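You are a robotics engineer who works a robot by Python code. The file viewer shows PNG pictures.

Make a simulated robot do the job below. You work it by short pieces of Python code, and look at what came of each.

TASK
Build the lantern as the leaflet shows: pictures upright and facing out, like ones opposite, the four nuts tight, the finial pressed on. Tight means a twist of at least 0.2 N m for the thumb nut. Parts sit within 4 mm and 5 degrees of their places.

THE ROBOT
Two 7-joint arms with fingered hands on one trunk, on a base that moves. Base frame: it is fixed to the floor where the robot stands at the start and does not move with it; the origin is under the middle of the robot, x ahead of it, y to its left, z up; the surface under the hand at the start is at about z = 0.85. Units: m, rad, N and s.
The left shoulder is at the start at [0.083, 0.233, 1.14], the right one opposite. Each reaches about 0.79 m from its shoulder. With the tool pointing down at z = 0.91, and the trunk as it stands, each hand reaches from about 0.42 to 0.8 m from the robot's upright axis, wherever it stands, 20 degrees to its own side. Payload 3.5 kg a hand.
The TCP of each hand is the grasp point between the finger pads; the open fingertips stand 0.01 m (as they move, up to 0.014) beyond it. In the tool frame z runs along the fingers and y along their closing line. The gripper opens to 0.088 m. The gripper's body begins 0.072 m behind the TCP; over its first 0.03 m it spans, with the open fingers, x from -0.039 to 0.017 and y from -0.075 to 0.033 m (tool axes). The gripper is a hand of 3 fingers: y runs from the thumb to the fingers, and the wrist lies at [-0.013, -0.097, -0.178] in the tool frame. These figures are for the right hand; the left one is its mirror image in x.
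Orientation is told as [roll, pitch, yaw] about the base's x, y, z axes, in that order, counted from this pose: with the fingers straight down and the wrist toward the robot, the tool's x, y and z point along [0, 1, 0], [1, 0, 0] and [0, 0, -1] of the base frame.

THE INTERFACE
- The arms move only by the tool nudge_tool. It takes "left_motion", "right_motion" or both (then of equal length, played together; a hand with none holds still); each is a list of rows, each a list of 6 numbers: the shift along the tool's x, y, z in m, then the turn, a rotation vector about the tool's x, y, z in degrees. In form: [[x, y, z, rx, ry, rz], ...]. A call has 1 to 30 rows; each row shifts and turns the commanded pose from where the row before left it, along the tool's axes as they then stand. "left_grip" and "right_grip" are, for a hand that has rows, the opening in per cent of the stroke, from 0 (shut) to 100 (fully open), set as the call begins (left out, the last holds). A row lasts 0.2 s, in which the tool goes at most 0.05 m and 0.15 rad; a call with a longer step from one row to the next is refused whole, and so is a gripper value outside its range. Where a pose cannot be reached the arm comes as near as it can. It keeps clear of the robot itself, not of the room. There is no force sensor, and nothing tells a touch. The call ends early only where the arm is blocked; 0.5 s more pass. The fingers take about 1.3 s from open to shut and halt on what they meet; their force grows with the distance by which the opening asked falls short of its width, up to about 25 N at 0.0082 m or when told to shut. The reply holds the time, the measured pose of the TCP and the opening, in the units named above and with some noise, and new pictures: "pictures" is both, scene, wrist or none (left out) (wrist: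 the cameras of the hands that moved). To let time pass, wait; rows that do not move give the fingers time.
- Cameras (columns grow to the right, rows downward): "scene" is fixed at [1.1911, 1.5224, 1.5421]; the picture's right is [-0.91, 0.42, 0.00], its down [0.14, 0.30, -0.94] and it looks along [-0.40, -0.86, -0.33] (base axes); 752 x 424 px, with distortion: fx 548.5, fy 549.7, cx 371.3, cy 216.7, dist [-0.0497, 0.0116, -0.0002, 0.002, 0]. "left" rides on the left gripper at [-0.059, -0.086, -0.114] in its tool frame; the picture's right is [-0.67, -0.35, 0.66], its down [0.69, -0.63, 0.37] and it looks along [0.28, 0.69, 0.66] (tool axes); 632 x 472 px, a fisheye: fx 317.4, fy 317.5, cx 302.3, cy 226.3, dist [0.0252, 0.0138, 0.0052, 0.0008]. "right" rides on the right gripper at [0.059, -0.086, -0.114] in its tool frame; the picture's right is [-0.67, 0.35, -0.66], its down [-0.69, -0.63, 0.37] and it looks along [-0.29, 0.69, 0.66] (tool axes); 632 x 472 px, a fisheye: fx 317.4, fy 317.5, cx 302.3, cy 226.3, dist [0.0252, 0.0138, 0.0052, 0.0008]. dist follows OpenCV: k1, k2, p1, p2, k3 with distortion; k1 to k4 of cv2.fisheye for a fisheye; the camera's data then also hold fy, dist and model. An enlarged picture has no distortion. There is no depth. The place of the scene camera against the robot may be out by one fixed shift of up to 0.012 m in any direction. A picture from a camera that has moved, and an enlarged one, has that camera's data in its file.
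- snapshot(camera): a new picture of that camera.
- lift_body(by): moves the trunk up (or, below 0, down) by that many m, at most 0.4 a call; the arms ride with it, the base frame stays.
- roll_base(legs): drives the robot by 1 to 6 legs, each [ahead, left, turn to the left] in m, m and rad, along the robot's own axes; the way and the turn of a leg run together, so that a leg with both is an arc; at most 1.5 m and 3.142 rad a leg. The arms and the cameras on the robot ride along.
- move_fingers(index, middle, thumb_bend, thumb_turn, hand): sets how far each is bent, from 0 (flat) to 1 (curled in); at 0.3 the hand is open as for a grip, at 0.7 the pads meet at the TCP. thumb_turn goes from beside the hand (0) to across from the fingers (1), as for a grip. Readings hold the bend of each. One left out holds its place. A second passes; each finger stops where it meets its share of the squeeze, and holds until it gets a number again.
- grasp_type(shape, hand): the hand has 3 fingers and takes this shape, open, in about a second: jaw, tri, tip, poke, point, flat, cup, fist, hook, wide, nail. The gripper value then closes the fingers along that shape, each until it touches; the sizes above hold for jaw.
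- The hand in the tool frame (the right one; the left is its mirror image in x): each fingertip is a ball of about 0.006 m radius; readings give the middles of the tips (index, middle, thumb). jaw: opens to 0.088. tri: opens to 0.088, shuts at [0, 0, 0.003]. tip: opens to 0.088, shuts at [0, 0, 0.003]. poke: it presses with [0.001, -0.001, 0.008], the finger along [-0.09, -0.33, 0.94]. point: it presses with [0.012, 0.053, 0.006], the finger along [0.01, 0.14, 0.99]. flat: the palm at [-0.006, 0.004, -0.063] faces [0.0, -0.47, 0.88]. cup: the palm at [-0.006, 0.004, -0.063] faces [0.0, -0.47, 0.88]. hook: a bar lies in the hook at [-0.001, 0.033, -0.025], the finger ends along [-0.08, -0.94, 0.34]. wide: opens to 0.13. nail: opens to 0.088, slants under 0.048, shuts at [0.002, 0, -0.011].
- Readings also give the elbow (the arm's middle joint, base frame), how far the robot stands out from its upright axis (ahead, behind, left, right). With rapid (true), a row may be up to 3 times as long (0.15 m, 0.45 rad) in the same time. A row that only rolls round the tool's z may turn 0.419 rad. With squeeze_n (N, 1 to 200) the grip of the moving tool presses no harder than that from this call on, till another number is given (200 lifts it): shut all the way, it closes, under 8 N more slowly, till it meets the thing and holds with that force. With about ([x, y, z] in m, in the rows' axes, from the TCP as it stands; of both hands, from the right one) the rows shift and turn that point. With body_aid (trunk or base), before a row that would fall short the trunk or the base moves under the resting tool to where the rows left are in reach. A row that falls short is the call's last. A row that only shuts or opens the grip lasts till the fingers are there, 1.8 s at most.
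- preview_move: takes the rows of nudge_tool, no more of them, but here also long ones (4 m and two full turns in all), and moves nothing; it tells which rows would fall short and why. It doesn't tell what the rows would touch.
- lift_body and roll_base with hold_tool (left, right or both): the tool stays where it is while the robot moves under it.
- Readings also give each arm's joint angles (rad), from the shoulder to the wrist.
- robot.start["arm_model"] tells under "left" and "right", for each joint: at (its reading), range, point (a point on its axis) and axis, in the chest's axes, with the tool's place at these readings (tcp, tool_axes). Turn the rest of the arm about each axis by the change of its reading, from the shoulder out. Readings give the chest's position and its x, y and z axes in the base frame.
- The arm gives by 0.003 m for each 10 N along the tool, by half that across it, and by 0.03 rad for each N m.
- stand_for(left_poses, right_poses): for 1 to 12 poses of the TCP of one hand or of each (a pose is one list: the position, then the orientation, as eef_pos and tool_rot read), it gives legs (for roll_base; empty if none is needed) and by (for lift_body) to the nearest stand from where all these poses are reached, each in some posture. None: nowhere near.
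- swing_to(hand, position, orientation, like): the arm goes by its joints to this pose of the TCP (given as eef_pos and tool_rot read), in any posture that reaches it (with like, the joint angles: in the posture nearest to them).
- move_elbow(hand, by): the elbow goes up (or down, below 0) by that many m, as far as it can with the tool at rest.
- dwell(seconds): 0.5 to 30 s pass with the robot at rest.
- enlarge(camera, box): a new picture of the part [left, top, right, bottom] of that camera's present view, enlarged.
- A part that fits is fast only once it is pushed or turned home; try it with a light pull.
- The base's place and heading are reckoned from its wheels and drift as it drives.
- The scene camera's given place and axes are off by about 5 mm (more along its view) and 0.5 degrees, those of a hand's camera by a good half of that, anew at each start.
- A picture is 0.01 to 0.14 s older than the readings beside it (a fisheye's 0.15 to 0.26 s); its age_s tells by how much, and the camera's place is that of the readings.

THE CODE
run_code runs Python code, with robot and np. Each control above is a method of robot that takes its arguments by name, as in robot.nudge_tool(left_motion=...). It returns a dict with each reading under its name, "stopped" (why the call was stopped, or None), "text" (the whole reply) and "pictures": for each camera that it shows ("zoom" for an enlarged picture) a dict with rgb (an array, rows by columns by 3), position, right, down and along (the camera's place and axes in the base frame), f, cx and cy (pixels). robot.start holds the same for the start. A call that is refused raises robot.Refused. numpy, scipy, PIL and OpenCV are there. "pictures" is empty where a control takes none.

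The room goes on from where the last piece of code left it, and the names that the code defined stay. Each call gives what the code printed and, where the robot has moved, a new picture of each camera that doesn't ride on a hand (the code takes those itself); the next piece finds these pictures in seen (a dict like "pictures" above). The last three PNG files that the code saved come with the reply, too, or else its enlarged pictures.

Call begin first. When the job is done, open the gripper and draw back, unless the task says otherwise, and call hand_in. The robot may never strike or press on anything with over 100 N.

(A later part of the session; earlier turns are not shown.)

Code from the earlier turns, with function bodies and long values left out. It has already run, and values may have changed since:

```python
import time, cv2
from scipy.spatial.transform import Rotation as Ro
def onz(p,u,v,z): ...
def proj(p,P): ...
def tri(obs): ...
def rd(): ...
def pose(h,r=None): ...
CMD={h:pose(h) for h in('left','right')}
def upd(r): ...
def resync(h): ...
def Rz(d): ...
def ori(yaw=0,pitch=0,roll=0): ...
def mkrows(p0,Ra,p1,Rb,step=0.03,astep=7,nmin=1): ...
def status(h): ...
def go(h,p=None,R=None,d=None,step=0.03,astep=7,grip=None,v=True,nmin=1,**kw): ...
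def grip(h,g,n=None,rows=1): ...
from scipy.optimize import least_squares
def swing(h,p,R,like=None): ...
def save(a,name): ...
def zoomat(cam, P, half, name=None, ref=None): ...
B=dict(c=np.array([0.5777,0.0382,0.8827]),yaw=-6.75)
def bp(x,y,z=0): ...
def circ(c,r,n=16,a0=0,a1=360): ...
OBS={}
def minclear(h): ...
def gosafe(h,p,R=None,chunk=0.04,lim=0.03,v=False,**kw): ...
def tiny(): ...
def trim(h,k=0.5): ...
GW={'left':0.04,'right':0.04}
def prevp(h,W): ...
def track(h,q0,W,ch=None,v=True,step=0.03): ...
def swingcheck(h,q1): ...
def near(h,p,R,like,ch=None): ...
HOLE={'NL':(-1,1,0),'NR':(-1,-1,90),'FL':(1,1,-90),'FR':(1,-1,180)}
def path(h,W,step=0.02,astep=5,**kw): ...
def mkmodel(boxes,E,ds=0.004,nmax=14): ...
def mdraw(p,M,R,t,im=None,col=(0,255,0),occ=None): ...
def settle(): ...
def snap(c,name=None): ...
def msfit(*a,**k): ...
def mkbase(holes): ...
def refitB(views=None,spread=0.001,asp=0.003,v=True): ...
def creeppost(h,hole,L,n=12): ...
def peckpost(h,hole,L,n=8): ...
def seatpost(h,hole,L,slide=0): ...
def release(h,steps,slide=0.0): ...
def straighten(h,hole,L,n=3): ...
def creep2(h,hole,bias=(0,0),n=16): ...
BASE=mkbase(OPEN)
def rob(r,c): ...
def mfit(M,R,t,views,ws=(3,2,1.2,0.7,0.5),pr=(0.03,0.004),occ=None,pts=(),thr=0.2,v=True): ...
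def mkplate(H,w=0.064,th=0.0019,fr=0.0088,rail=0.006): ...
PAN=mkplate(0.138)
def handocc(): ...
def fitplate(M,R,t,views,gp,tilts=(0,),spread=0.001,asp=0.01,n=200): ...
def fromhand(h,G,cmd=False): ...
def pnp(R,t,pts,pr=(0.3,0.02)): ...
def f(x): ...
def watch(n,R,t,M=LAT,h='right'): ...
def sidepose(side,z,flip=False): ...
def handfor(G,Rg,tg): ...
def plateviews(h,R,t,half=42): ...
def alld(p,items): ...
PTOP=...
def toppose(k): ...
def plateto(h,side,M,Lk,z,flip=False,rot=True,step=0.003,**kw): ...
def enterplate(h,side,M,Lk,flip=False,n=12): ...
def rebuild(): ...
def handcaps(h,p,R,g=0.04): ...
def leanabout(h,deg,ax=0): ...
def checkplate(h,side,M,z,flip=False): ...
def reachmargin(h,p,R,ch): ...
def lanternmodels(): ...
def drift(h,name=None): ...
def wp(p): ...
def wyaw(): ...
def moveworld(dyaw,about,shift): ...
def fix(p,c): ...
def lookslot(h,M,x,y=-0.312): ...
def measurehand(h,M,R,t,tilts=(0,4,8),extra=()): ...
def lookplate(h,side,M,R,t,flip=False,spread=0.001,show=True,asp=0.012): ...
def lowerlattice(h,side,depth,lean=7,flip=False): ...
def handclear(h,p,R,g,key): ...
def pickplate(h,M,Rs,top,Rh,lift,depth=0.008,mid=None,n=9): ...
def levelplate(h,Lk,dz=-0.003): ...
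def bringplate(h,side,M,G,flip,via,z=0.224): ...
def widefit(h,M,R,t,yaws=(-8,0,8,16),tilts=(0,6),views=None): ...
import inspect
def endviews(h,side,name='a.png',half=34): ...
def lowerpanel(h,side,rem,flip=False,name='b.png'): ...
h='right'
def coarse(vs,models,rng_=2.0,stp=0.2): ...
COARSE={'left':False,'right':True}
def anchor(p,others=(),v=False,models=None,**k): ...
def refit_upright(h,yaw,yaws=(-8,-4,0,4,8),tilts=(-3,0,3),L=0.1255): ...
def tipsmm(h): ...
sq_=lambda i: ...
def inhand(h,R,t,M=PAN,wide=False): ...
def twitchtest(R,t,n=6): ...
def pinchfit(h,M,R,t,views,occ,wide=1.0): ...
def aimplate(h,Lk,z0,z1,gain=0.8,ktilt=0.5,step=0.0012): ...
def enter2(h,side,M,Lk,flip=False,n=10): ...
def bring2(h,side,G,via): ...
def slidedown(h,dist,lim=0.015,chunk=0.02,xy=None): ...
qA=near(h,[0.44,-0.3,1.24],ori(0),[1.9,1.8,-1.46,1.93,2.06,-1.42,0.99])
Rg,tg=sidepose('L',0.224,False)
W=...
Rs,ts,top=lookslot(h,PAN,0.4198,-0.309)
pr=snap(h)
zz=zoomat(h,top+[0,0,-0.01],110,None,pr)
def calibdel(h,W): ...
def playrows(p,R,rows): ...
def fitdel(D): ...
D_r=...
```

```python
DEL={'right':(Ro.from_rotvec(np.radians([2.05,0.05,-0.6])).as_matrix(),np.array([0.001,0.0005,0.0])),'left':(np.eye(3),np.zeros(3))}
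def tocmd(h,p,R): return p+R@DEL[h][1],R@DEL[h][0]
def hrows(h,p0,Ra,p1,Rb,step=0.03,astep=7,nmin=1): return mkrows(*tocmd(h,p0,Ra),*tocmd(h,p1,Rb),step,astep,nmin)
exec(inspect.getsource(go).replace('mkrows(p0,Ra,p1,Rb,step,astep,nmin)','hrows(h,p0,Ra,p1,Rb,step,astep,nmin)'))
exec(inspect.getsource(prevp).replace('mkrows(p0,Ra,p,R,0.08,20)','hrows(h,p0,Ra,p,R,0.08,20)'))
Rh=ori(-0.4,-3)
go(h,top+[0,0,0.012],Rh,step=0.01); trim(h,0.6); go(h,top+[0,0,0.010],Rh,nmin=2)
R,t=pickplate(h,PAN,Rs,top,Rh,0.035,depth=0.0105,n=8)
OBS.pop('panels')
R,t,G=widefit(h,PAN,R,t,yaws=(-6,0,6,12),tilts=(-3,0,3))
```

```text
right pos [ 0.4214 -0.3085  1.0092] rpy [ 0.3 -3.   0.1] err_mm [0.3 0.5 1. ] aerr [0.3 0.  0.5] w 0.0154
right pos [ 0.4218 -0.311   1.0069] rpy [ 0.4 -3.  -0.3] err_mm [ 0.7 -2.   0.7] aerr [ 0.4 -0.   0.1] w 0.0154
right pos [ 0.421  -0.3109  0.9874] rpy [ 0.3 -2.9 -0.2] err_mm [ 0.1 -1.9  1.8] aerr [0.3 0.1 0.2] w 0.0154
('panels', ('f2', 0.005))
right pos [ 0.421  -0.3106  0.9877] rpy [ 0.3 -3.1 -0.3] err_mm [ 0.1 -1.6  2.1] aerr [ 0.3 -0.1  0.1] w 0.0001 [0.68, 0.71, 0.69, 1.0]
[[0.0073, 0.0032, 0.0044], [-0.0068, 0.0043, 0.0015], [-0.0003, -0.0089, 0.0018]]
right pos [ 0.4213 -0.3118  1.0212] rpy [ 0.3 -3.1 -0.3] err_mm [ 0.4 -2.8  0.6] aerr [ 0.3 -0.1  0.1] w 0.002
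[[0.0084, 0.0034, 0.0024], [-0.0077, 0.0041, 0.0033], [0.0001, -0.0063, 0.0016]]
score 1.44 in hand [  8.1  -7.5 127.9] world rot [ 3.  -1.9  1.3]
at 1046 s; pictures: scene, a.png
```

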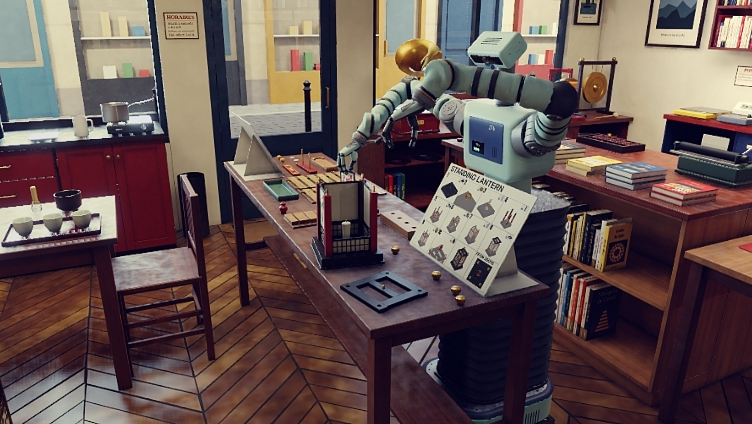

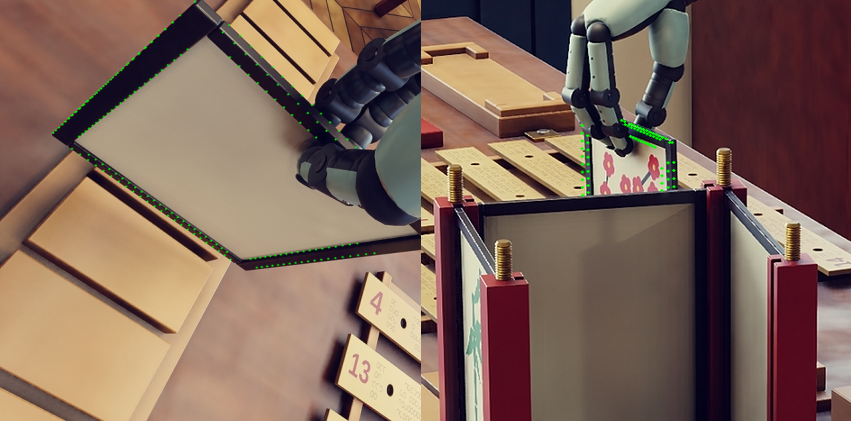

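```python
p0,R0_=CMD[h]
Lk=bring2(h,'L',G,[(p0+[0,0,0.06],R0_),(p0+[0.01,0,0.16],R0_),(np.array([0.48,-0.2,1.26]),ori(35)),(np.array([0.55,-0.03,1.268]),ori(70))])
```

```text
target [0.5897 0.1173 1.2541] [-3.0387 -1.1609 77.1252]
13 rows: every row is in reach | right 
   [0.892, 1.941, -0.942, 2.22, 1.491, -0.864, 1.094] ('chest', ('upper', 0.172)) 0.0007
   [1.047, 1.946, -0.771, 2.098, 1.904, -1.169, 0.965] ('chest', ('upper', 0.171)) 0.0008
   [1.388, 1.445, -0.702, 1.745, 2.288, -1.67, 0.609] ('chest', ('upper', 0.156)) 0.0016
   [1.628, 0.822, -0.77, 1.211, 2.379, -1.855, 0.183] ('chest', ('upper', 0.118)) 0.002
   [1.827, 0.351, -0.782, 0.656, 2.194, -1.754, -0.094] ('chest', ('upper', 0.077)) 0.0019
right pos [0.5885 0.1153 1.2599] rpy [-3.2 -0.9 77.2] err_mm [-1.2 -2.   0.8] aerr [-0.3 -0.1  0.1] w 0.0019
right pos [0.5895 0.1175 1.2538] rpy [-3.2 -0.9 77.2] err_mm [-0.2  0.2 -0.3] aerr [-0.3 -0.1  0.1] w 0.0019
score 1.34 in hand [ 10.3  -9.3 126.1] world rot [ 1.2  0.9 80.2]
  coarse [ 0.45  0.31 -0.17] [0.4 0.2 0.9] 1.35 0.73 posts [[0.1, 0.1, -0.7], [0.0, -0.0, -0.4]] s 1.18  ends(n,along,up) [-8.1  4.5 51.7] [-3.7  4.6 47.6] rot [1.8 2.8 2.1] span 140.0
  coarse [ 0.64 -0.02  0.16] [0.9 0.1 0.2] 1.37 0.95 posts [[0.0, 0.2, -0.7], [0.3, -0.5, -1.0]] s 1.09  ends(n,along,up) [-0.3 -1.6 23.7] [ 4.2 -1.5 26.4] rot [-1.2 -0.   2. ] span 139.8
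       [[8.8, 3.0, 2.6], [-7.8, 5.6, 1.8], [-1.0, -8.2, 1.4]]
  coarse [0.61 0.12 0.28] [0.2 0.5 0.3] 1.35 0.83 posts [[-0.1, 0.1, -0.6], [0.1, -0.1, -0.3]] s 1.14  ends(n,along,up) [ 0.2 -2.4 22.1] [-1.  -2.3 23.3] rot [-0.5 -0.9 -0.5] span 139.9
       [[7.2, 4.4, 3.0], [-7.6, 4.6, 2.3], [0.3, -8.1, 1.9]]
  coarse [ 0.09 -0.02 -0.09] [ 0.6  1.3 -1.1] 1.42 1.19 posts [[0.0, 0.1, -0.7], [0.1, -0.2, -0.4]] s 1.18  ends(n,along,up) [ 1.4  0.7 24.1] [ 0.9  0.7 24.3] rot [-0.1 -0.  -0.2] span 139.9
       [[7.2, 4.4, 3.0], [-7.6, 4.6, 2.3], [0.3, -8.1, 1.9]]
at 1066 s; pictures: scene, a.png
```

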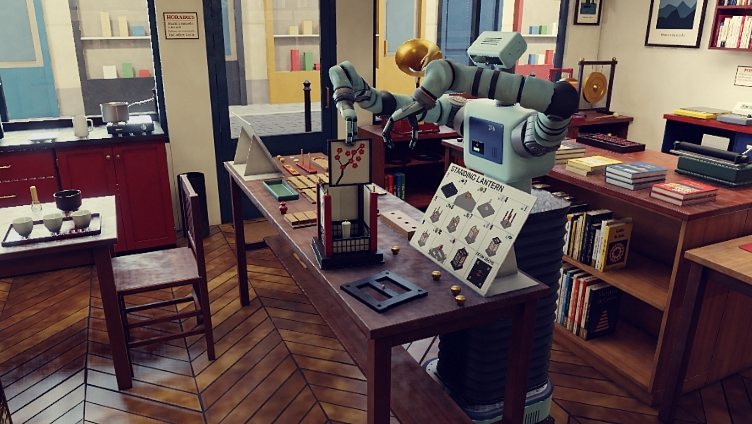

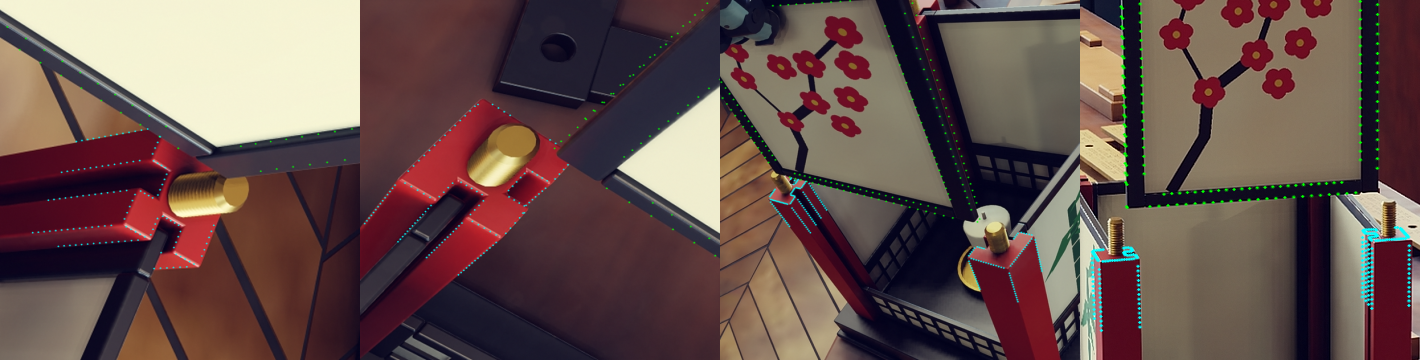

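```python
print(rd()[h+'_elbow']); track(h,rd()[h+'_joint angles'],[(CMD[h][0]-[0,0,0.08],CMD[h][1]),(CMD[h][0]-[0,0,0.165],CMD[h][1])])
Rt,tg=aimplate(h,Lk,3,5,gain=0.7,ktilt=0.3,step=0.004); Lk=lookplate(h,'L',PAN,Rt,tg,False); print(tipsmm(h))
ok,Lk=enter2(h,'L',PAN,Lk,n=8); print(ok)
```

```text
[0.3489, -0.1458, 1.2928]
    [ 1.53  0.44 -0.82  1.03  1.97 -1.46 -0.06] elb [ 0.35 -0.17  1.24] err 0.0 lim 0.8 (0.071, 'lant', 'f2')
    [ 1.37  0.41 -0.85  1.07  1.85 -1.32 -0.14] elb [ 0.35 -0.18  1.18] err 0.0 lim 0.8 (0.038, 'lant', 'f2')
  coarse [0.39 0.43 0.23] [1.5 0.3 0.1] 1.35 0.81 posts [[-0.4, 0.2, -0.7], [0.0, -0.2, -0.5]] s 1.09  ends(n,along,up) [-3.7  2.9  4.6] [-1.5  2.9  3.5] rot [0.5 1.  1. ] span 139.6
[[7.2, 4.4, 3.0], [-6.9, 5.7, 3.0], [0.3, -8.1, 1.9]]
aim1  coarse [0.39 0.13 0.45] [ 0.4  0.2 -0.4] 1.33 0.87 posts [[-0.3, 0.1, -0.3], [0.4, -0.7, -1.3]] s 1.21  ends(n,along,up) [0.6 0.6 2.9] [0.8 0.7 1.3] rot [0.7 0.6 0.1] span 139.4
       [[7.2, 4.4, 3.0], [-6.9, 5.7, 3.0], [0.3, -8.1, 1.9]]
aim1  coarse [0.11 0.03 0.59] [-0.1  0.2 -0.2] 1.33 0.79 posts [[-0.3, 0.2, -0.3], [0.2, -0.4, -0.5]] s 1.2  ends(n,along,up) [-0.8  0.6  2.9] [-0.3  0.6  1.2] rot [0.8 0.6 0.2] span 139.5
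       [[7.2, 4.4, 3.0], [-6.9, 5.7, 3.0], [0.3, -8.1, 1.9]]
aim1  coarse [ 0.77 -0.06 -0.39] [-0.1  0.1 -1.7] 1.36 0.97 posts [[-0.4, 0.2, -0.6], [-0.1, 0.0, 0.0]] s 1.15  ends(n,along,up) [-1.   0.1  3.6] [-0.3  0.1  1.8] rot [0.8 0.7 0.3] span 139.7
       [[7.2, 4.4, 3.0], [-6.9, 5.7, 3.0], [0.3, -8.1, 1.9]]
aim1  coarse [0.29 0.08 0.04] [0.2 0.4 1. ] 1.38 1.04 posts [[-0.3, 0.2, -0.2], [0.0, -0.1, -0.4]] s 1.14  ends(n,along,up) [ 3.1 -1.2  2.6] [ 0.2 -1.1  1.8] rot [ 0.3  0.1 -1.3] span 139.7
       [[7.2, 4.4, 3.0], [-7.7, 4.5, 4.1], [0.3, -8.1, 1.9]]
aim1  coarse [ 0.47 -0.09  0.26] [-0.1  0.8 -0.6] 1.35 0.97 posts [[-0.3, 0.2, -0.2], [0.1, -0.3, -0.3]] s 1.18  ends(n,along,up) [ 0.8 -0.9  2.3] [ 0.  -0.9  1.6] rot [ 0.3  0.2 -0.4] span 139.6
       [[7.2, 4.4, 3.0], [-7.7, 4.5, 4.1], [0.3, -8.1, 1.9]]
aim1  coarse [ 0.21 -0.07  0.26] [-0.   1.1 -0.2] 1.37 0.95 posts [[-0.3, 0.2, -0.3], [0.2, -0.4, -0.7]] s 1.24  ends(n,along,up) [0.2 0.1 3.9] [0.4 0.1 2.2] rot [0.8 0.2 0.1] span 139.6
       [[7.2, 4.4, 3.0], [-7.7, 4.5, 4.1], [0.3, -8.1, 1.9]]
down1  coarse [0.16 0.16 0.28] [ 0.4  1.1 -0.7] 1.37 0.84 posts [[-0.3, 0.2, -0.3], [0.2, -0.4, -0.7]] s 1.18  ends(n,along,up) [-0.1 -0.5 -2.4] [ 0.3 -0.5 -3.5] rot [0.5 0.  0.2] span 139.5
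       [[7.2, 4.4, 3.0], [-7.7, 4.5, 4.1], [0.3, -8.1, 1.9]]
True
at 1076 s; pictures: scene, a.png
```

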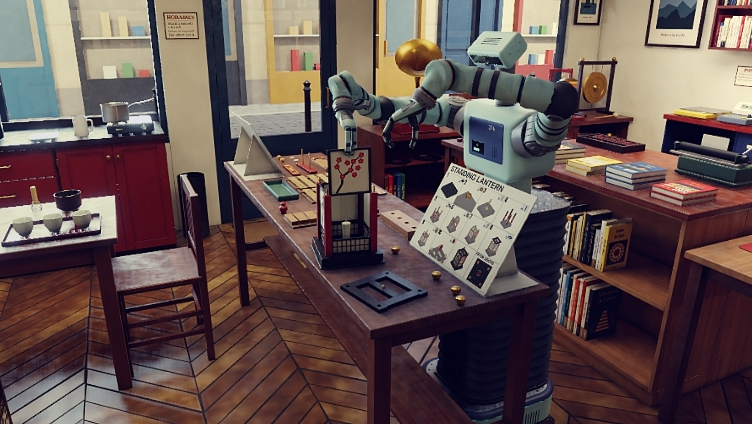

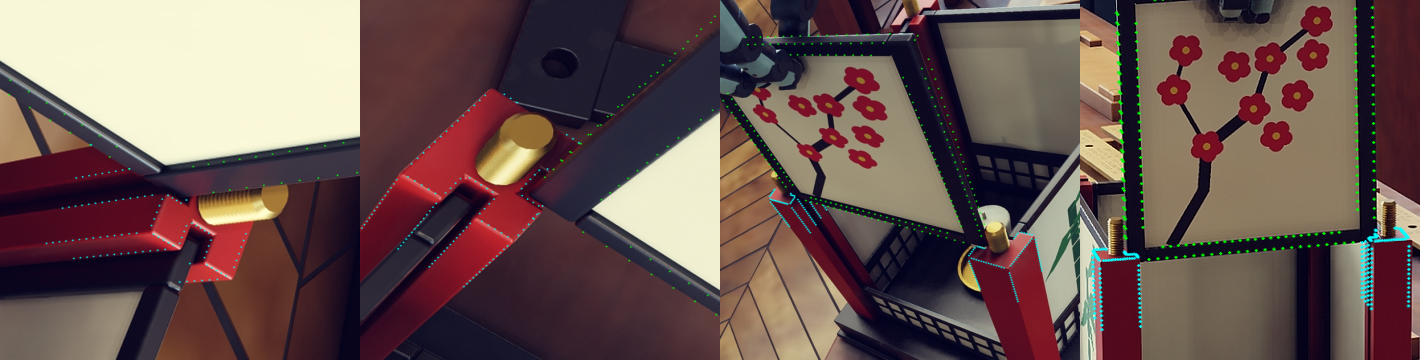

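```python
depth=levelplate(h,Lk,dz=-0.005); xy=(pose(h)[0][:2]); 
Lk=lookplate(h,'L',PAN,Lk['Rg'],Lk['mid']-[0,0,depth],False); depth=-Lk['e'][:,2].mean()*1e-3+0.0005; trim(h,0.6)
assert depth>0.005 and np.abs(Lk['e'][:,0]).max()<1.6
d=slidedown(h,0.06,chunk=0.02,xy=xy); z2=zoomat('scene',bp(0,0,0.16),55,'b.png')
```

```text
coarse [0.13 0.08 0.17] [0.6 0.8 0. ] 1.39 1.11 posts [[-0.3, 0.2, -0.3], [0.0, -0.2, -0.2]] s 1.17  ends(n,along,up) [ 0.   0.7 -8.3] [-0.6  0.7 -9.2] rot [ 0.4  0.2 -0.3] span 139.7
  down 0.02 lant ('f2', 0.09) err [-0.9 -0.6 -0.8] dev [-1.1 -0.9] base [0. 0. 0.]
  down 0.04 lant ('f2', 0.075) err [ 0.2  0.9 -0.5] dev [0.5 1. ] base [-0.   0.1  0. ]
  down 0.06 lant ('f2', 0.062) err [-1.9  0.4 -1. ] dev [-1.9  0. ] base [0. 0. 0.]
at 1083 s; pictures: scene, a.png, b.png
```

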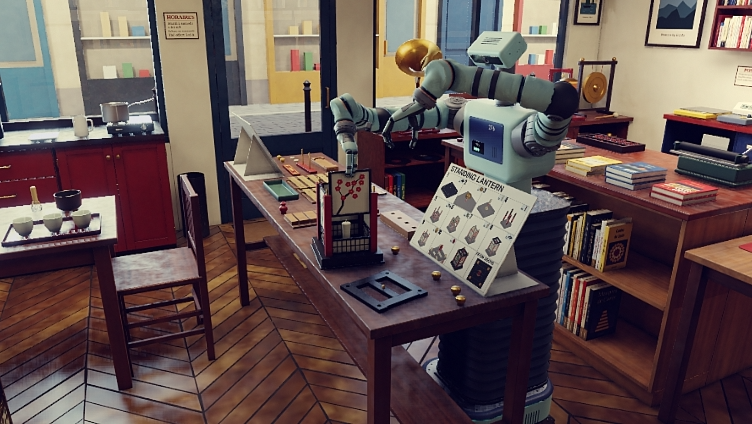

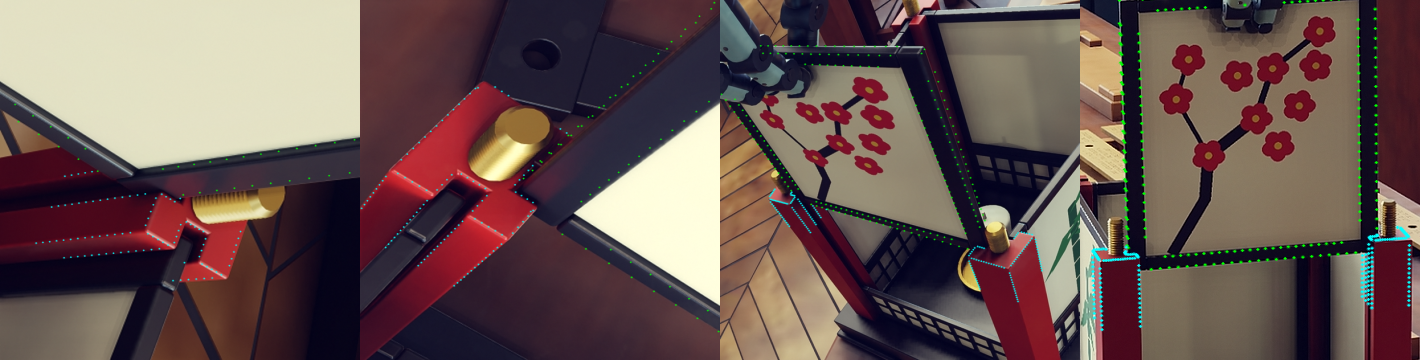

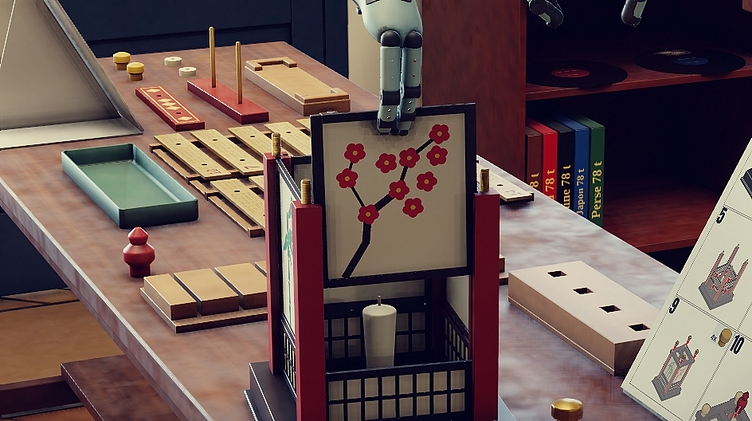

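```python
go(h,d=[0.001,0,0],v=False)
print(lowerpanel(h,'L',0.142-depth-d))
```

```text
down 0.02 lant ('f2', 0.051) err [-1.2 -0.   0.5] dev [-0.1 -0.5] base [0.1 0.2 0. ]
  down 0.04 lant ('f2', 0.041) err [-2.3 -0.  -0.7] dev [-1.1 -0.3] base [ 0.  -0.1  0. ]
  down 0.06 lant ('f2', 0.037) err [-0.4  0.1 -1. ] dev [1.3 0. ] base [0.  0.2 0. ]
  down 0.071 lant ('f2', 0.036) err [-0.9 -0.7 -0.3] dev [ 0.2 -0.8] base [0.  0.1 0. ]
left to slide mm 2
right pos [0.5923 0.1172 1.1508] rpy [-3.3 -3.1 73.7] err_mm [0.  0.5 0.8] aerr [-0.1  0.1 -0. ] w 0.0154
  coarse [ 1.56 -0.91  0.46] [-0.2  1.4 -1.1] 1.4 0.21  seat (n,along,up) [ 1.9 -2.2  1.4] [-0.1  0.4 -0.2]
True
at 1096 s; pictures: scene, a.png, b.png
```

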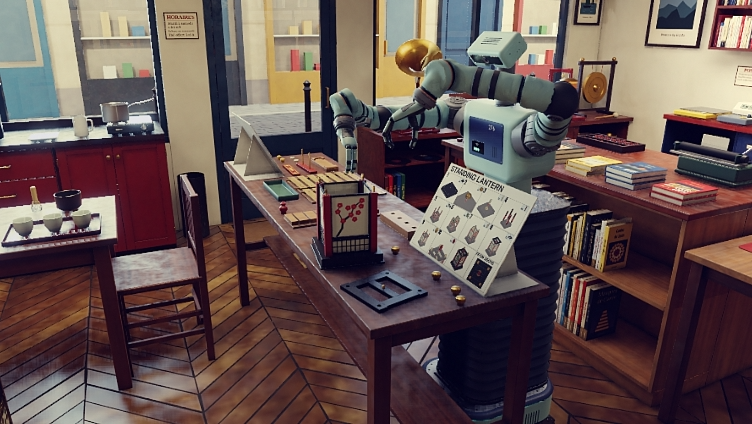

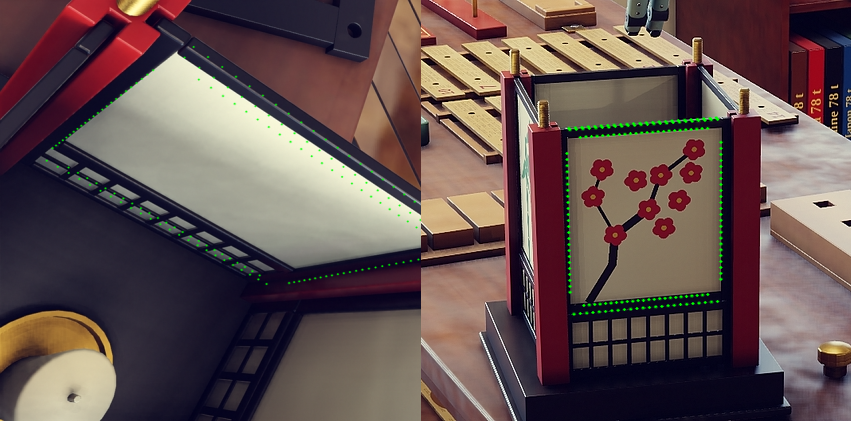

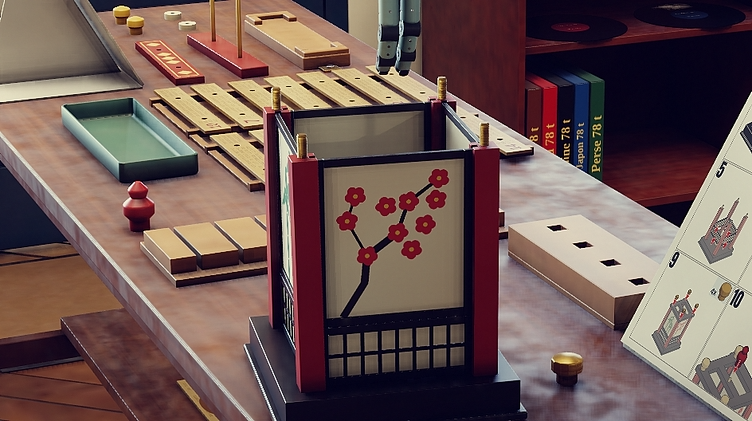

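```python
path('right',[([0.59,0.11,1.22],ori(74)),([0.53,-0.17,1.25],ori(25))],step=0.03)
h='left'; print(status(h),rd()[h+'_joint angles'],rd()[h+'_elbow'])
D_l=calibdel(h,[([0.52,0.30,1.33],ori(-25)),([0.58,0.36,1.33],ori(20)),([0.58,0.36,1.2],ori(20)),([0.58,0.28,1.2],ori(-40)),([0.58,0.40,1.2],ori(-40)),([0.56,0.36,1.12],ori(-10))])
xd=fitdel(D_l); print(minclear(h))
pl=snap('left'); zoomat('left',wp([0.585,0.325,0.86]),130,'a.png',pl); zoomat('scene',wp([0.585,0.325,0.86]),30,'b.png')
```

```text
[1.731, 0.374, -0.789, 0.749, 2.157, -1.716, -0.026] ('chest', ('upper', 0.081)) 0.0154
   [1.484, 1.279, -0.841, 1.651, 2.077, -1.635, 0.801] ('chest', ('upper', 0.148)) 0.0154
right pos [ 0.5297 -0.1705  1.2485] rpy [ 0.1 -0.1 25.3] err_mm [-0.3 -0.5 -1.5] aerr [ 0.1 -0.   0.3] w 0.0154
left pos [0.5206 0.2994 1.2499] rpy [ -0.1  -0.1 -24.9] err_mm [ 0.6 -0.6 -0.1] aerr [-0.9 -1.8 -0.5] w 0.0404 [1.939, 1.367, -1.475, 1.721, 2.145, -1.288, 0.733] [0.2146, 0.5281, 1.3769]
[2.08 0.01 0.06] [-0.2 -0.5 11.4]
[[-2.6  0.6 -1.5  0.2  0.1 -0.2]
 [-0.4  1.4  2.6 -5.2  0.1  0.8]
 [ 5.  -0.7  1.6  0.3 -0.4 -0.3]
 [-0.7  1.  -2.4  5.3 -0.4  0.2]
 [ 0.3 -1.3 -3.7  0.4 -0.6  0.1]
 [ 2.6 -1.1  2.  -2.9  2.6  0.1]]
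[[ 0.  -0.7 -1.5  0.2  0.1 -0.2]
 [-0.6  1.1  1.7 -0.4 -0.2  0.8]
 [ 0.6 -1.8  1.7  0.4 -0.4 -0.2]
 [-0.5  1.3 -1.6 -0.9  0.8  0.3]
 [ 0.5 -1.6 -0.8  0.4 -0.6 -0. ]
 [ 0.   0.8  1.6  0.   1.2 -0. ]]
('leaf', ('upper', 0.133))
at 1113 s; pictures: scene, a.png, b.png
```

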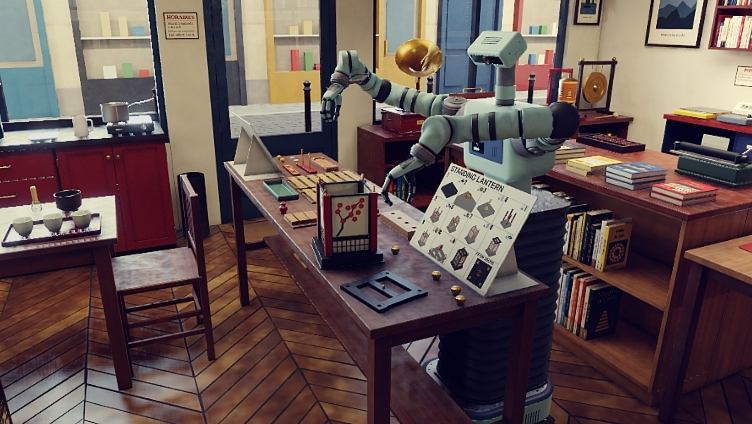

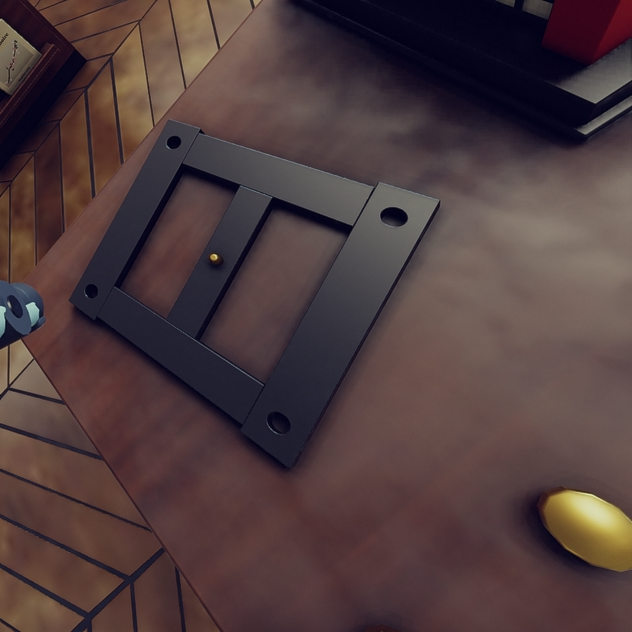

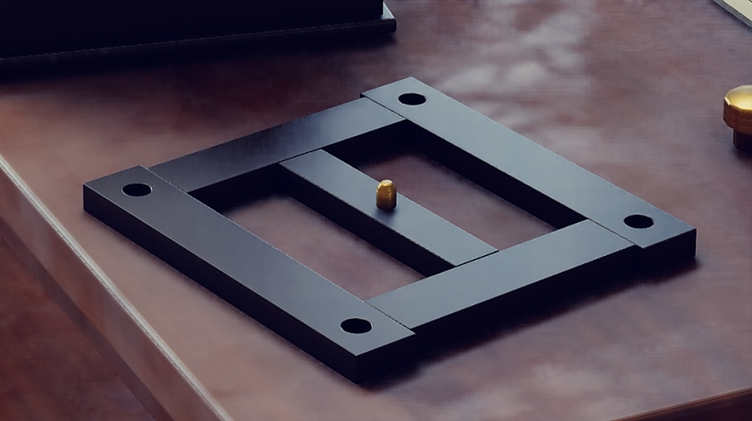

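```python
DEL['left']=(Ro.from_rotvec(np.radians([2.07,0.0,0.1])).as_matrix(),np.zeros(3))
pl=snap('left'); za=zoomat('left',wp([0.585,0.325,0.86]),130,None,pl); zb=zoomat('scene',wp([0.585,0.325,0.86]),30); tiny()
```

```text
at 1113 s; pictures: t.png
```

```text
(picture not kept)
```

```python
pts={'A':((168,120),(83,182)),'B':((440,200),(411,77)),'C':((291,468),(696,229)),'D':((69,300),(356,355)),
'hA':((174,143),(137,189)),'hB':((393,216),(412,98)),'hC':((278,423),(638,221)),'hD':((91,291),(356,325)),'pin':((214,257),(386,182)),
'bar1':((241,185),(279,163)),'bar2':((273,197),(321,149)),'bar3':((199,338),(498,252)),'bar4':((167,319),(456,266)),'inB':((351,227),(405,119)),'inD':((115,286),(366,301)),'inA':((181,164),(188,193))}
X={}
for k,(a,b) in pts.items():
    X[k],e=tri([(za,*a),(zb,*b)]); print(k,X[k],e)
H_=np.array([X[k] for k in('hA','hB','hC','hD')]); c=H_.mean(0); ex=(X['hA']+X['hD']-X['hB']-X['hC'])/2; ey=(X['hC']+X['hD']-X['hA']-X['hB'])/2
yaw=(np.degrees(np.arctan2(ex[1],ex[0]))+np.degrees(np.arctan2(-ey[0],ey[1])))/2; print(c,yaw,np.linalg.norm(ex),np.linalg.norm(ey))
for k in X: print(k,(Rz(-yaw)@(X[k]-c)*1e3).round(1))
print('thick',onz(zb,83,182,c[2]),[ (z,proj(zb,[*onz(zb,356,355,c[2])[:2],z])[0].round(1)) for z in(0.85,0.852)])
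def holed(u,v,du): return np.linalg.norm(onz(zb,u-du,v,c[2])-onz(zb,u+du,v,c[2]))
print(holed(356,325,15.5),holed(137,189,15),holed(386,200,10))
```

```text
A [0.6825 0.2606 0.8617] [0.0008, 0.0008]
B [0.5186 0.2238 0.8602] [0.0003, 0.0003]
C [0.4808 0.3953 0.8594] [0.0001, 0.0001]
D [0.645  0.4307 0.8606] [0.0004, 0.0004]
hA [0.665  0.2741 0.8612] [0.0007, 0.0007]
hB [0.5285 0.2441 0.8611] [0.0003, 0.0003]
hC [0.4985 0.3815 0.8604] [0.0002, 0.0002]
hD [0.6356 0.4111 0.8611] [0.0003, 0.0003]
pin [0.5817 0.3272 0.8707] [0.0001, 0.0001]
bar1 [0.604  0.2749 0.8605] [0.0001, 0.0001]
bar2 [0.5831 0.2705 0.8605] [0.0002, 0.0002]
bar3 [0.5582 0.3776 0.8583] [0.0003, 0.0003]
bar4 [0.58   0.3837 0.8601] [0.0001, 0.0001]
inB [0.5399 0.2614 0.861 ] [0.0002, 0.0002]
inD [0.6236 0.3941 0.8603] [0.0002, 0.0002]
inA [0.6484 0.2855 0.8612] [0.0002, 0.0002]
[0.5819 0.3277 0.8609] 12.264889838518936 0.14003923342635463 0.140349221806902
A [ 84.  -87.    0.8]
B [-84.  -88.1  -0.8]
C [-84.5  87.5  -1.5]
D [83.6 87.2 -0.3]
hA [ 69.9 -70.    0.2]
hB [-70.  -70.3   0.1]
hC [-70.1  70.2  -0.5]
hD [70.2 70.1  0.2]
pin [-0.3 -0.4  9.7]
bar1 [ 10.3 -56.3  -0.5]
bar2 [-11.  -56.2  -0.5]
bar3 [-12.5  53.8  -2.6]
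bar4 [10.1 55.1 -0.8]
inB [-55.1 -55.8   0.1]
inD [54.9 56.  -0.7]
inA [ 56.  -55.3   0.3]
thick [0.6822 0.2579 0.8609] [(0.85, array([355.9, 381.6])), (0.852, array([355.9, 376.7]))]
0.011467792127802311 0.011924778301416037 0.007900560777659818
at 1113 s; pictures: none, as the robot has not moved
```

```python
def mkframe(T=0.010,rh=0.0055):
    bx=[([s*0.07-0.014,-0.0875,0],[s*0.07+0.014,0.0875,T]) for s in(1,-1)]+[([-0.056,s*0.07-0.014,0],[0.056,s*0.07+0.014,T]) for s in(1,-1)]+[([-0.011,-0.056,0],[0.011,0.056,T])]
    E=[]
    for s in(1,-1):
        E+=[([s*0.084,-0.0875,z],[s*0.084,0.0875,z]) for z in(0,T)]+[([s*0.056,-0.056,z],[s*0.056,0.056,z]) for z in(0,T)]+[([s*0.011,-0.056,z],[s*0.011,0.056,z]) for z in(0,T)]
        E+=[([-0.056,s*0.084,z],[0.056,s*0.084,z]) for z in(0,T)]
        for q in(1,-1):
            E+=[([q*0.011,s*0.056,z],[q*0.056,s*0.056,z]) for z in(0,T)]+[([q*0.056,s*0.0875,z],[q*0.084,s*0.0875,z]) for z in(0,T)]+circ([q*0.07,s*0.07,T],rh,10)
    M=mkmodel(bx,E); M['H']=T; return M
FR=mkframe(); Rf,tf=mfit(FR,Rz(12.26),np.array([0.5819,0.3277,0.8505]),[za,zb],ws=(1.5,1,0.6,0.5)); print(tf,np.degrees(Ro.from_matrix(Rf).as_rotvec()))
save(mdraw(za,FR,Rf,tf),'a.png'); save(mdraw(zb,FR,Rf,tf),'b.png')
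h='left'; print(rd()[h+'_joint angles'])
W=[(tf+[0,0,0.15],ori(12.3)),(tf+[0,0,0.05],ori(12.3)),(tf+[0,0,0.011],ori(12.3)),(tf+[0,0,0.28],ori(12.3)),(bp(0,0,0.25),ori(-11.3)),(bp(0,0,0.2),ori(-11.3))]
track(h,rd()[h+'_joint angles'],W);
```

```text
mfit n [328, 265] med 0.25
[0.5821 0.3275 0.8508] [-0.1949 -0.2163 12.2724]
[1.696, 1.382, -1.573, 1.763, 1.702, -1.033, 0.96]
    [ 1.56  1.1  -1.69  1.7   1.26 -1.13  1.75] elb [0.28 0.5  1.28] err 0.0 lim 0.74 (0.099, 'lant', 'cam')
    [ 1.38  0.97 -1.72  1.56  1.01 -1.    1.85] elb [0.3  0.49 1.22] err 0.0 lim 0.74 (0.066, 'leaf', 'upper')
    [ 1.31  0.91 -1.72  1.48  0.93 -0.95  1.87] elb [0.3  0.48 1.2 ] err 0.0 lim 0.74 (0.049, 'leaf', 'upper')
    [ 1.8   1.19 -1.63  1.7   1.61 -1.3   1.59] elb [0.26 0.5  1.34] err 0.0 lim 0.74 (0.049, 'leaf', 'upper')
    [ 1.89  0.57 -1.54  1.4   1.66 -1.29  1.51] elb [0.34 0.33 1.34] err 0.0 lim 0.74 (0.039, 'lant', 'thumb')
    [ 1.82  0.54 -1.58  1.42  1.54 -1.23  1.57] elb [0.35 0.33 1.31] err 0.0 lim 0.74 (0.039, 'lant', 'thumb')
at 1113 s; pictures: a.png, b.png
```

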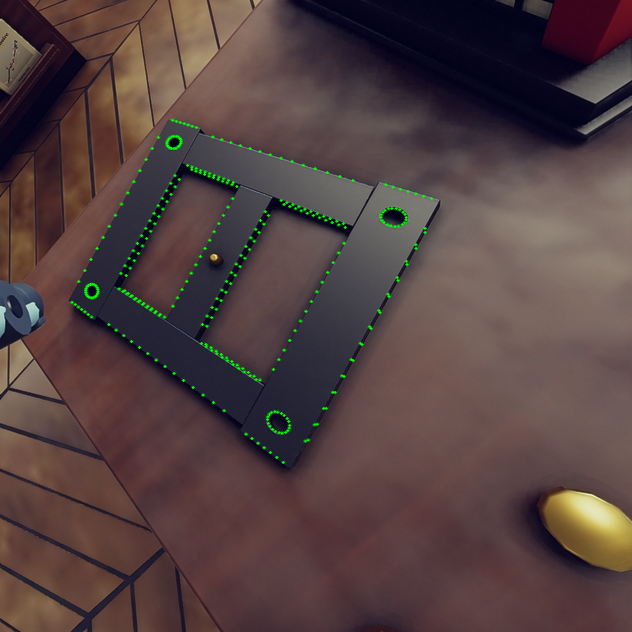

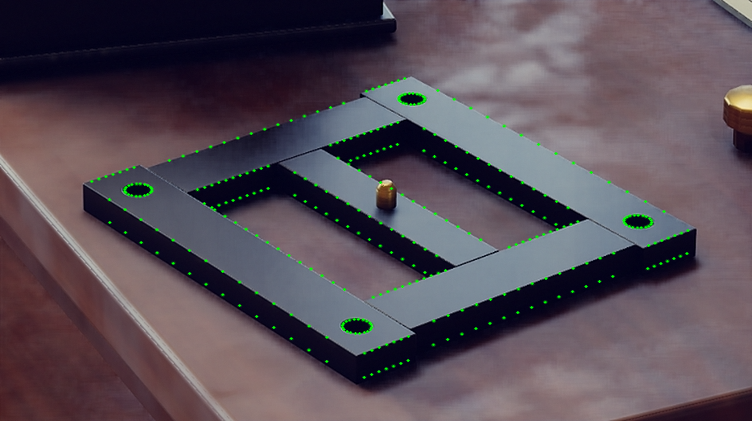

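```python
go(h,[0.57,0.30,1.22],ori(-11)); go(h,[0.60,0.14,1.23],ori(-11))
def lookposts(cams=('left','right'),show=True,name='a.png',half=30):
    refitB(v=False); occ=handocc(); ms=[(BASE,Rz(B['yaw']),B['c'])]+[(PTOP,*toppose(k)) for k in HOLE]; V={}
    for c in cams:
        p=snap(c); zs=[zoomat(c,toppose(k)[1]+[0,0,0.003],half,None,p) for k in HOLE]; V[c]=anchor(p,zs,models=ms)[1:]
    out={}; ims=[]
    for i,k in enumerate(HOLE):
        r,tt=toppose(k); zs=zoomat('scene',tt,12); vs=[V[c][i] for c in cams]+[zs]
        R,t=msfit(PTOP,r,tt,vs,spread=np.array([0.0012,0.0012,0.0003]),aspread=np.array([0.002,0.002,0.01]),n=200,top=2,pr=(0.005,0.005,0.03,0.003,0.003,0.0005),occ=occ); out[k]=(R,t)
        print(k,(Rz(-B['yaw'])@(t-tt)*1e3).round(1),np.degrees(Ro.from_matrix(R@r.T).as_rotvec()).round(1))
        ims.append(np.vstack([cv2.resize(sqc(mdraw(p,PTOP,R,t,occ=occ)),(300,300),interpolation=cv2.INTER_AREA) for p in vs]))
    save(np.hstack(ims),name); return out
def sqc(i): return i[:, (i.shape[1]-i.shape[0])//2:(i.shape[1]+i.shape[0])//2] if i.shape[1]>i.shape[0] else i
COARSE['left']=True
TP=lookposts()
```

```text
left pos [0.5716 0.3008 1.2192] rpy [ -0.3   0.3 -11.1] err_mm [ 1.6  0.8 -0.8] aerr [-0.3  0.3 -0.1] w 0.0404
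left pos [0.6023 0.1406 1.2287] rpy [ -0.3   0.5 -11. ] err_mm [ 2.3  0.6 -1.3] aerr [-0.2  0.5  0. ] w 0.0404
  coarse [ 0.2  -0.41 -0.27] [-0.6  0.4  0.6] 1.35 0.94  coarse [-0.   -0.72  0.59] [-0.   0.   0.6] 1.07 0.82NL [ 0.2  0.4 -1.2] [-0.1 -0.4  3.2]
NR [-0.5 -1.8 -0.7] [-0.2 -0.4  0.3]
FL [ 2.3 -0.2  0.3] [-0.1  0.1  2.8]
FR [-0.3  0.5  0.5] [ 0.8  0.6 -0.9]
at 1117 s; pictures: scene, a.png
```

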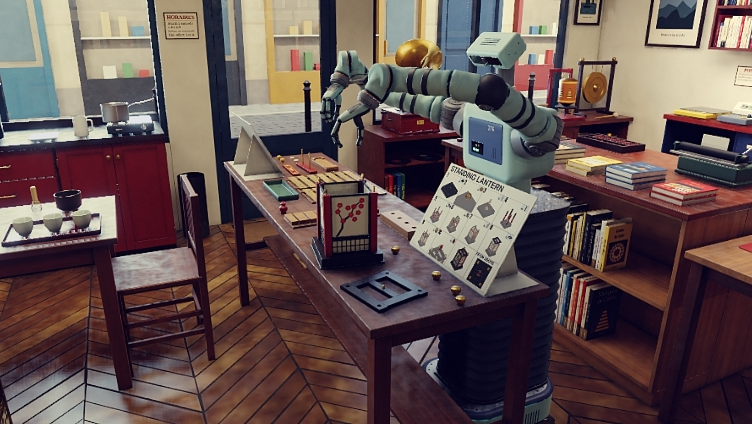

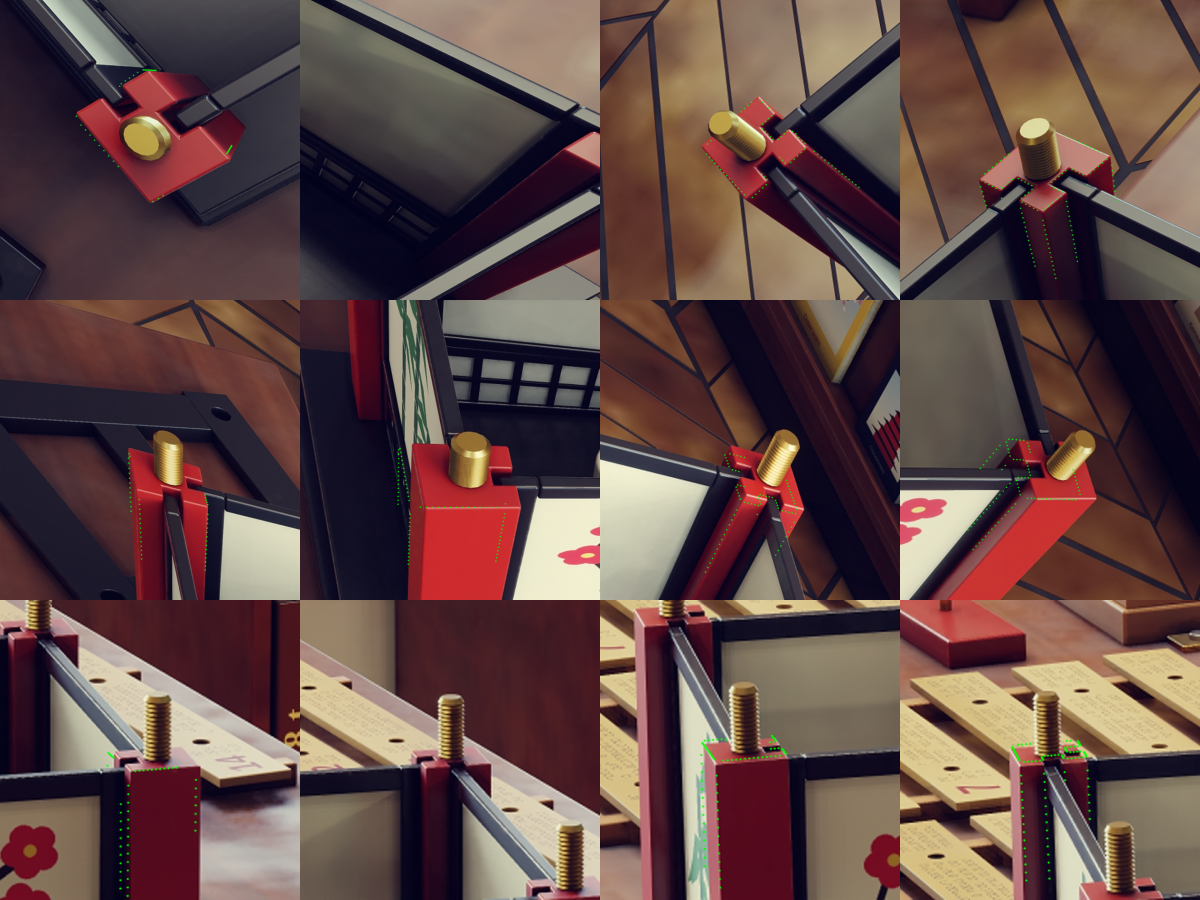

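```python
pk={'left':{'NL':(142,137),'FL':(121,122),'FR':(136,130)},'right':{'NL':(167,137),'NR':(169,141),'FL':(188,137),'FR':(185,138)},'scene':{'NL':(157,95),'NR':(151,96),'FL':(143,84),'FR':(146,92)}}
ZZ={}
for c in pk:
    p=snap(c) if c!='scene' else None
    for k,(u,v) in pk[c].items():
        tt=toppose(k)[1]; z=zoomat(c,tt+[0,0,0.003],30,None,p) if c!='scene' else zoomat('scene',tt,12)
        H,W=z['rgb'].shape[:2]; s=H/300; u=(u+.5)*s-.5+(W-H)//2; v=(v+.5)*s-.5; ZZ[c,k]=(z,u,v)
        X=onz(z,u,v,B['c'][2]+0.210); print(c,k,(Rz(-B['yaw'])@(X-tt)*1e3).round(1))
for k in HOLE:
    X,e=tri([ZZ[c,k] for c in pk if (c,k) in ZZ]); print(k,(Rz(-B['yaw'])@(X-toppose(k)[1])*1e3).round(1),e)
tiny()
```

```text
left NL [-1.1 -2.7 18. ]
left FL [ 1.1 -1.4 18. ]
left FR [-1.6  0.  18. ]
right NL [-0.6 -2.7 18. ]
right NR [ 0.2 -3.8 18. ]
right FL [ 3.4 -1.8 18. ]
right FR [ 1.7 -2.5 18. ]
scene NL [-0.6  3.7 18. ]
scene NR [-0.1  2.2 18. ]
scene FL [ 1.8 -0.9 18. ]
scene FR [-0.3 -0.5 18. ]
NL [-1.2 -2.  16.7] [0.0006, 0.0008, 0.0009]
NR [-0.4 -2.8 16.7] [0.0008, 0.0008]
FL [ 2.1 -1.6 17.8] [0.0009, 0.0013, 0.0005]
FR [ 0.2 -1.5 17.3] [0.0016, 0.0019, 0.0008]
at 1117 s; pictures: t.png
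```

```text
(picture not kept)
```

```python
h='left'; Rh=ori(12.27)
go(h,[0.585,0.30,1.2],ori(0)); gosafe(h,tf+[0,0,0.075],Rh,lim=0.025); trim(h,0.7); go(h,tf+[0,0,0.045],Rh,step=0.01)
def lookframe(h,R,t,half=150,spread=0.002,asp=0.01,name='a.png',extra=True):
    pl=snap(h); za=zoomat(h,t+[0,0,0.01],half,None,pl); zb=zoomat('scene',t+[0,0,0.01],32); vs=[za,zb] if extra else [za]
    R,t=msfit(FR,R,t,vs,spread=spread,aspread=asp,n=250,top=3,pr=(0.05,0.004))
    save(np.hstack([cv2.resize(mdraw(za,FR,R,t),(600,600),interpolation=cv2.INTER_AREA),cv2.resize(mdraw(zb,FR,R,t)[:,120:630],(727,600))]),name); return R,t
R,t=lookframe(h,Rf,tf,extra=False); print(t,np.degrees(Ro.from_matrix(R).as_rotvec()).round(1),tipsmm(h),minclear(h),rd()[h+'_elbow'])
```

```text
left pos [0.5853 0.3024 1.1982] rpy [-0.3  0.5 -0.1] err_mm [ 0.3  2.4 -1.8] aerr [-0.3  0.5 -0.1] w 0.0404
left pos [0.5817 0.3268 0.9261] rpy [ 0.1  0.4 12.3] err_mm [-0.4 -0.7  0.3] aerr [ 0.   0.4 -0. ] w 0.0404 ('leaf', ('upper', 0.084))
left pos [0.5817 0.3271 0.8957] rpy [-0.1  0.2 12.1] err_mm [-0.4 -0.4 -0.1] aerr [-0.1  0.2 -0.1] w 0.0404
[0.5821 0.3269 0.851 ] [-0.6  0.3 12.3] [[-7.0, 25.9, 2.8], [6.6, 24.4, 2.9], [0.1, -27.3, 2.5]] ('leaf', ('upper', 0.071)) [0.2998, 0.4778, 1.2317]
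at 1127 s; pictures: scene, a.png
```

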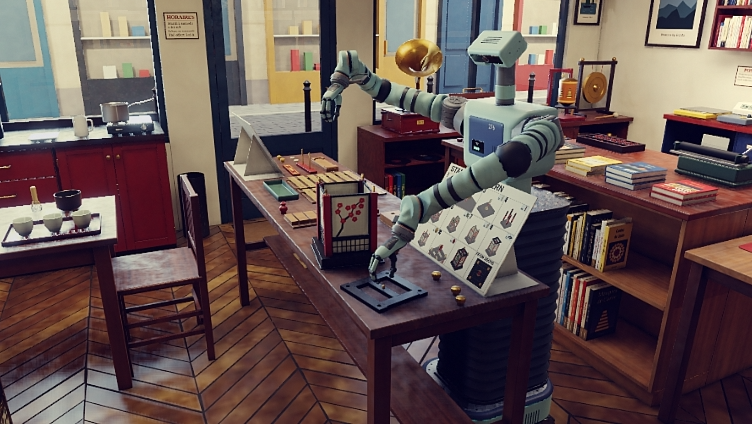

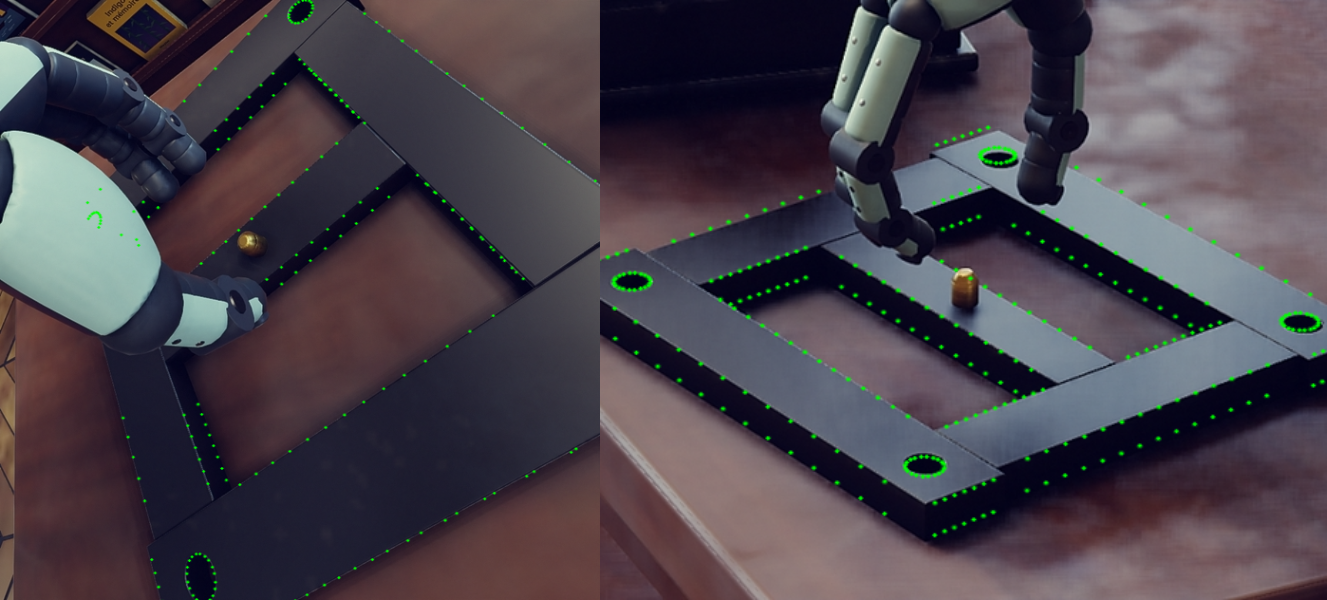

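```python
pg=np.array([0.5821,0.3272,0.8615])+Rh@[0,0.0005,0]
go(h,pg+[0,0,0.008],Rh,step=0.007); trim(h,0.6); go(h,pg,Rh,step=0.003); print(minclear(h))
grip(h,0,n=12); print(tipsmm(h)); GW[h]=0.022
go(h,d=[0,0,0.015],step=0.003); print(tipsmm(h))
R,t=lookframe(h,Rf,tf+[0,0,0.015],spread=0.002,asp=0.03); print(t-CMD[h][0],np.degrees(Ro.from_matrix(Rz(-12.27)@R).as_rotvec()).round(1))
```

```text
left pos [0.5818 0.3284 0.8684] rpy [-0.1  0.2 12.1] err_mm [-0.8  1.1 -1.1] aerr [-0.1  0.2 -0.1] w 0.0404
left pos [0.582  0.3276 0.8627] rpy [-0.1  0.2 12.1] err_mm [-0.6  0.3  1.2] aerr [-0.1  0.2 -0.1] w 0.0404
('leaf', ('upper', 0.056))
left pos [0.5822 0.3277 0.8626] rpy [-0.1  0.2 12.1] err_mm [-0.4  0.4  1.1] aerr [-0.1  0.2 -0.1] w 0.016 [0.62, 0.62, 0.62, 1.0]
[[-7.3, 13.9, 3.8], [7.9, 14.1, 3.0], [0.0, -14.8, 1.9]]
left pos [0.5825 0.3262 0.8776] rpy [-0.1  0.2 12.1] err_mm [-0.1 -1.1  1.1] aerr [-0.1  0.2 -0.1] w 0.0164
[[-7.3, 14.4, 3.0], [7.9, 14.1, 3.0], [-0.7, -16.1, 2.5]]
[-0.0006 -0.     -0.0101] [-0.7 -0.5  0.4]
at 1133 s; pictures: scene, a.png
```

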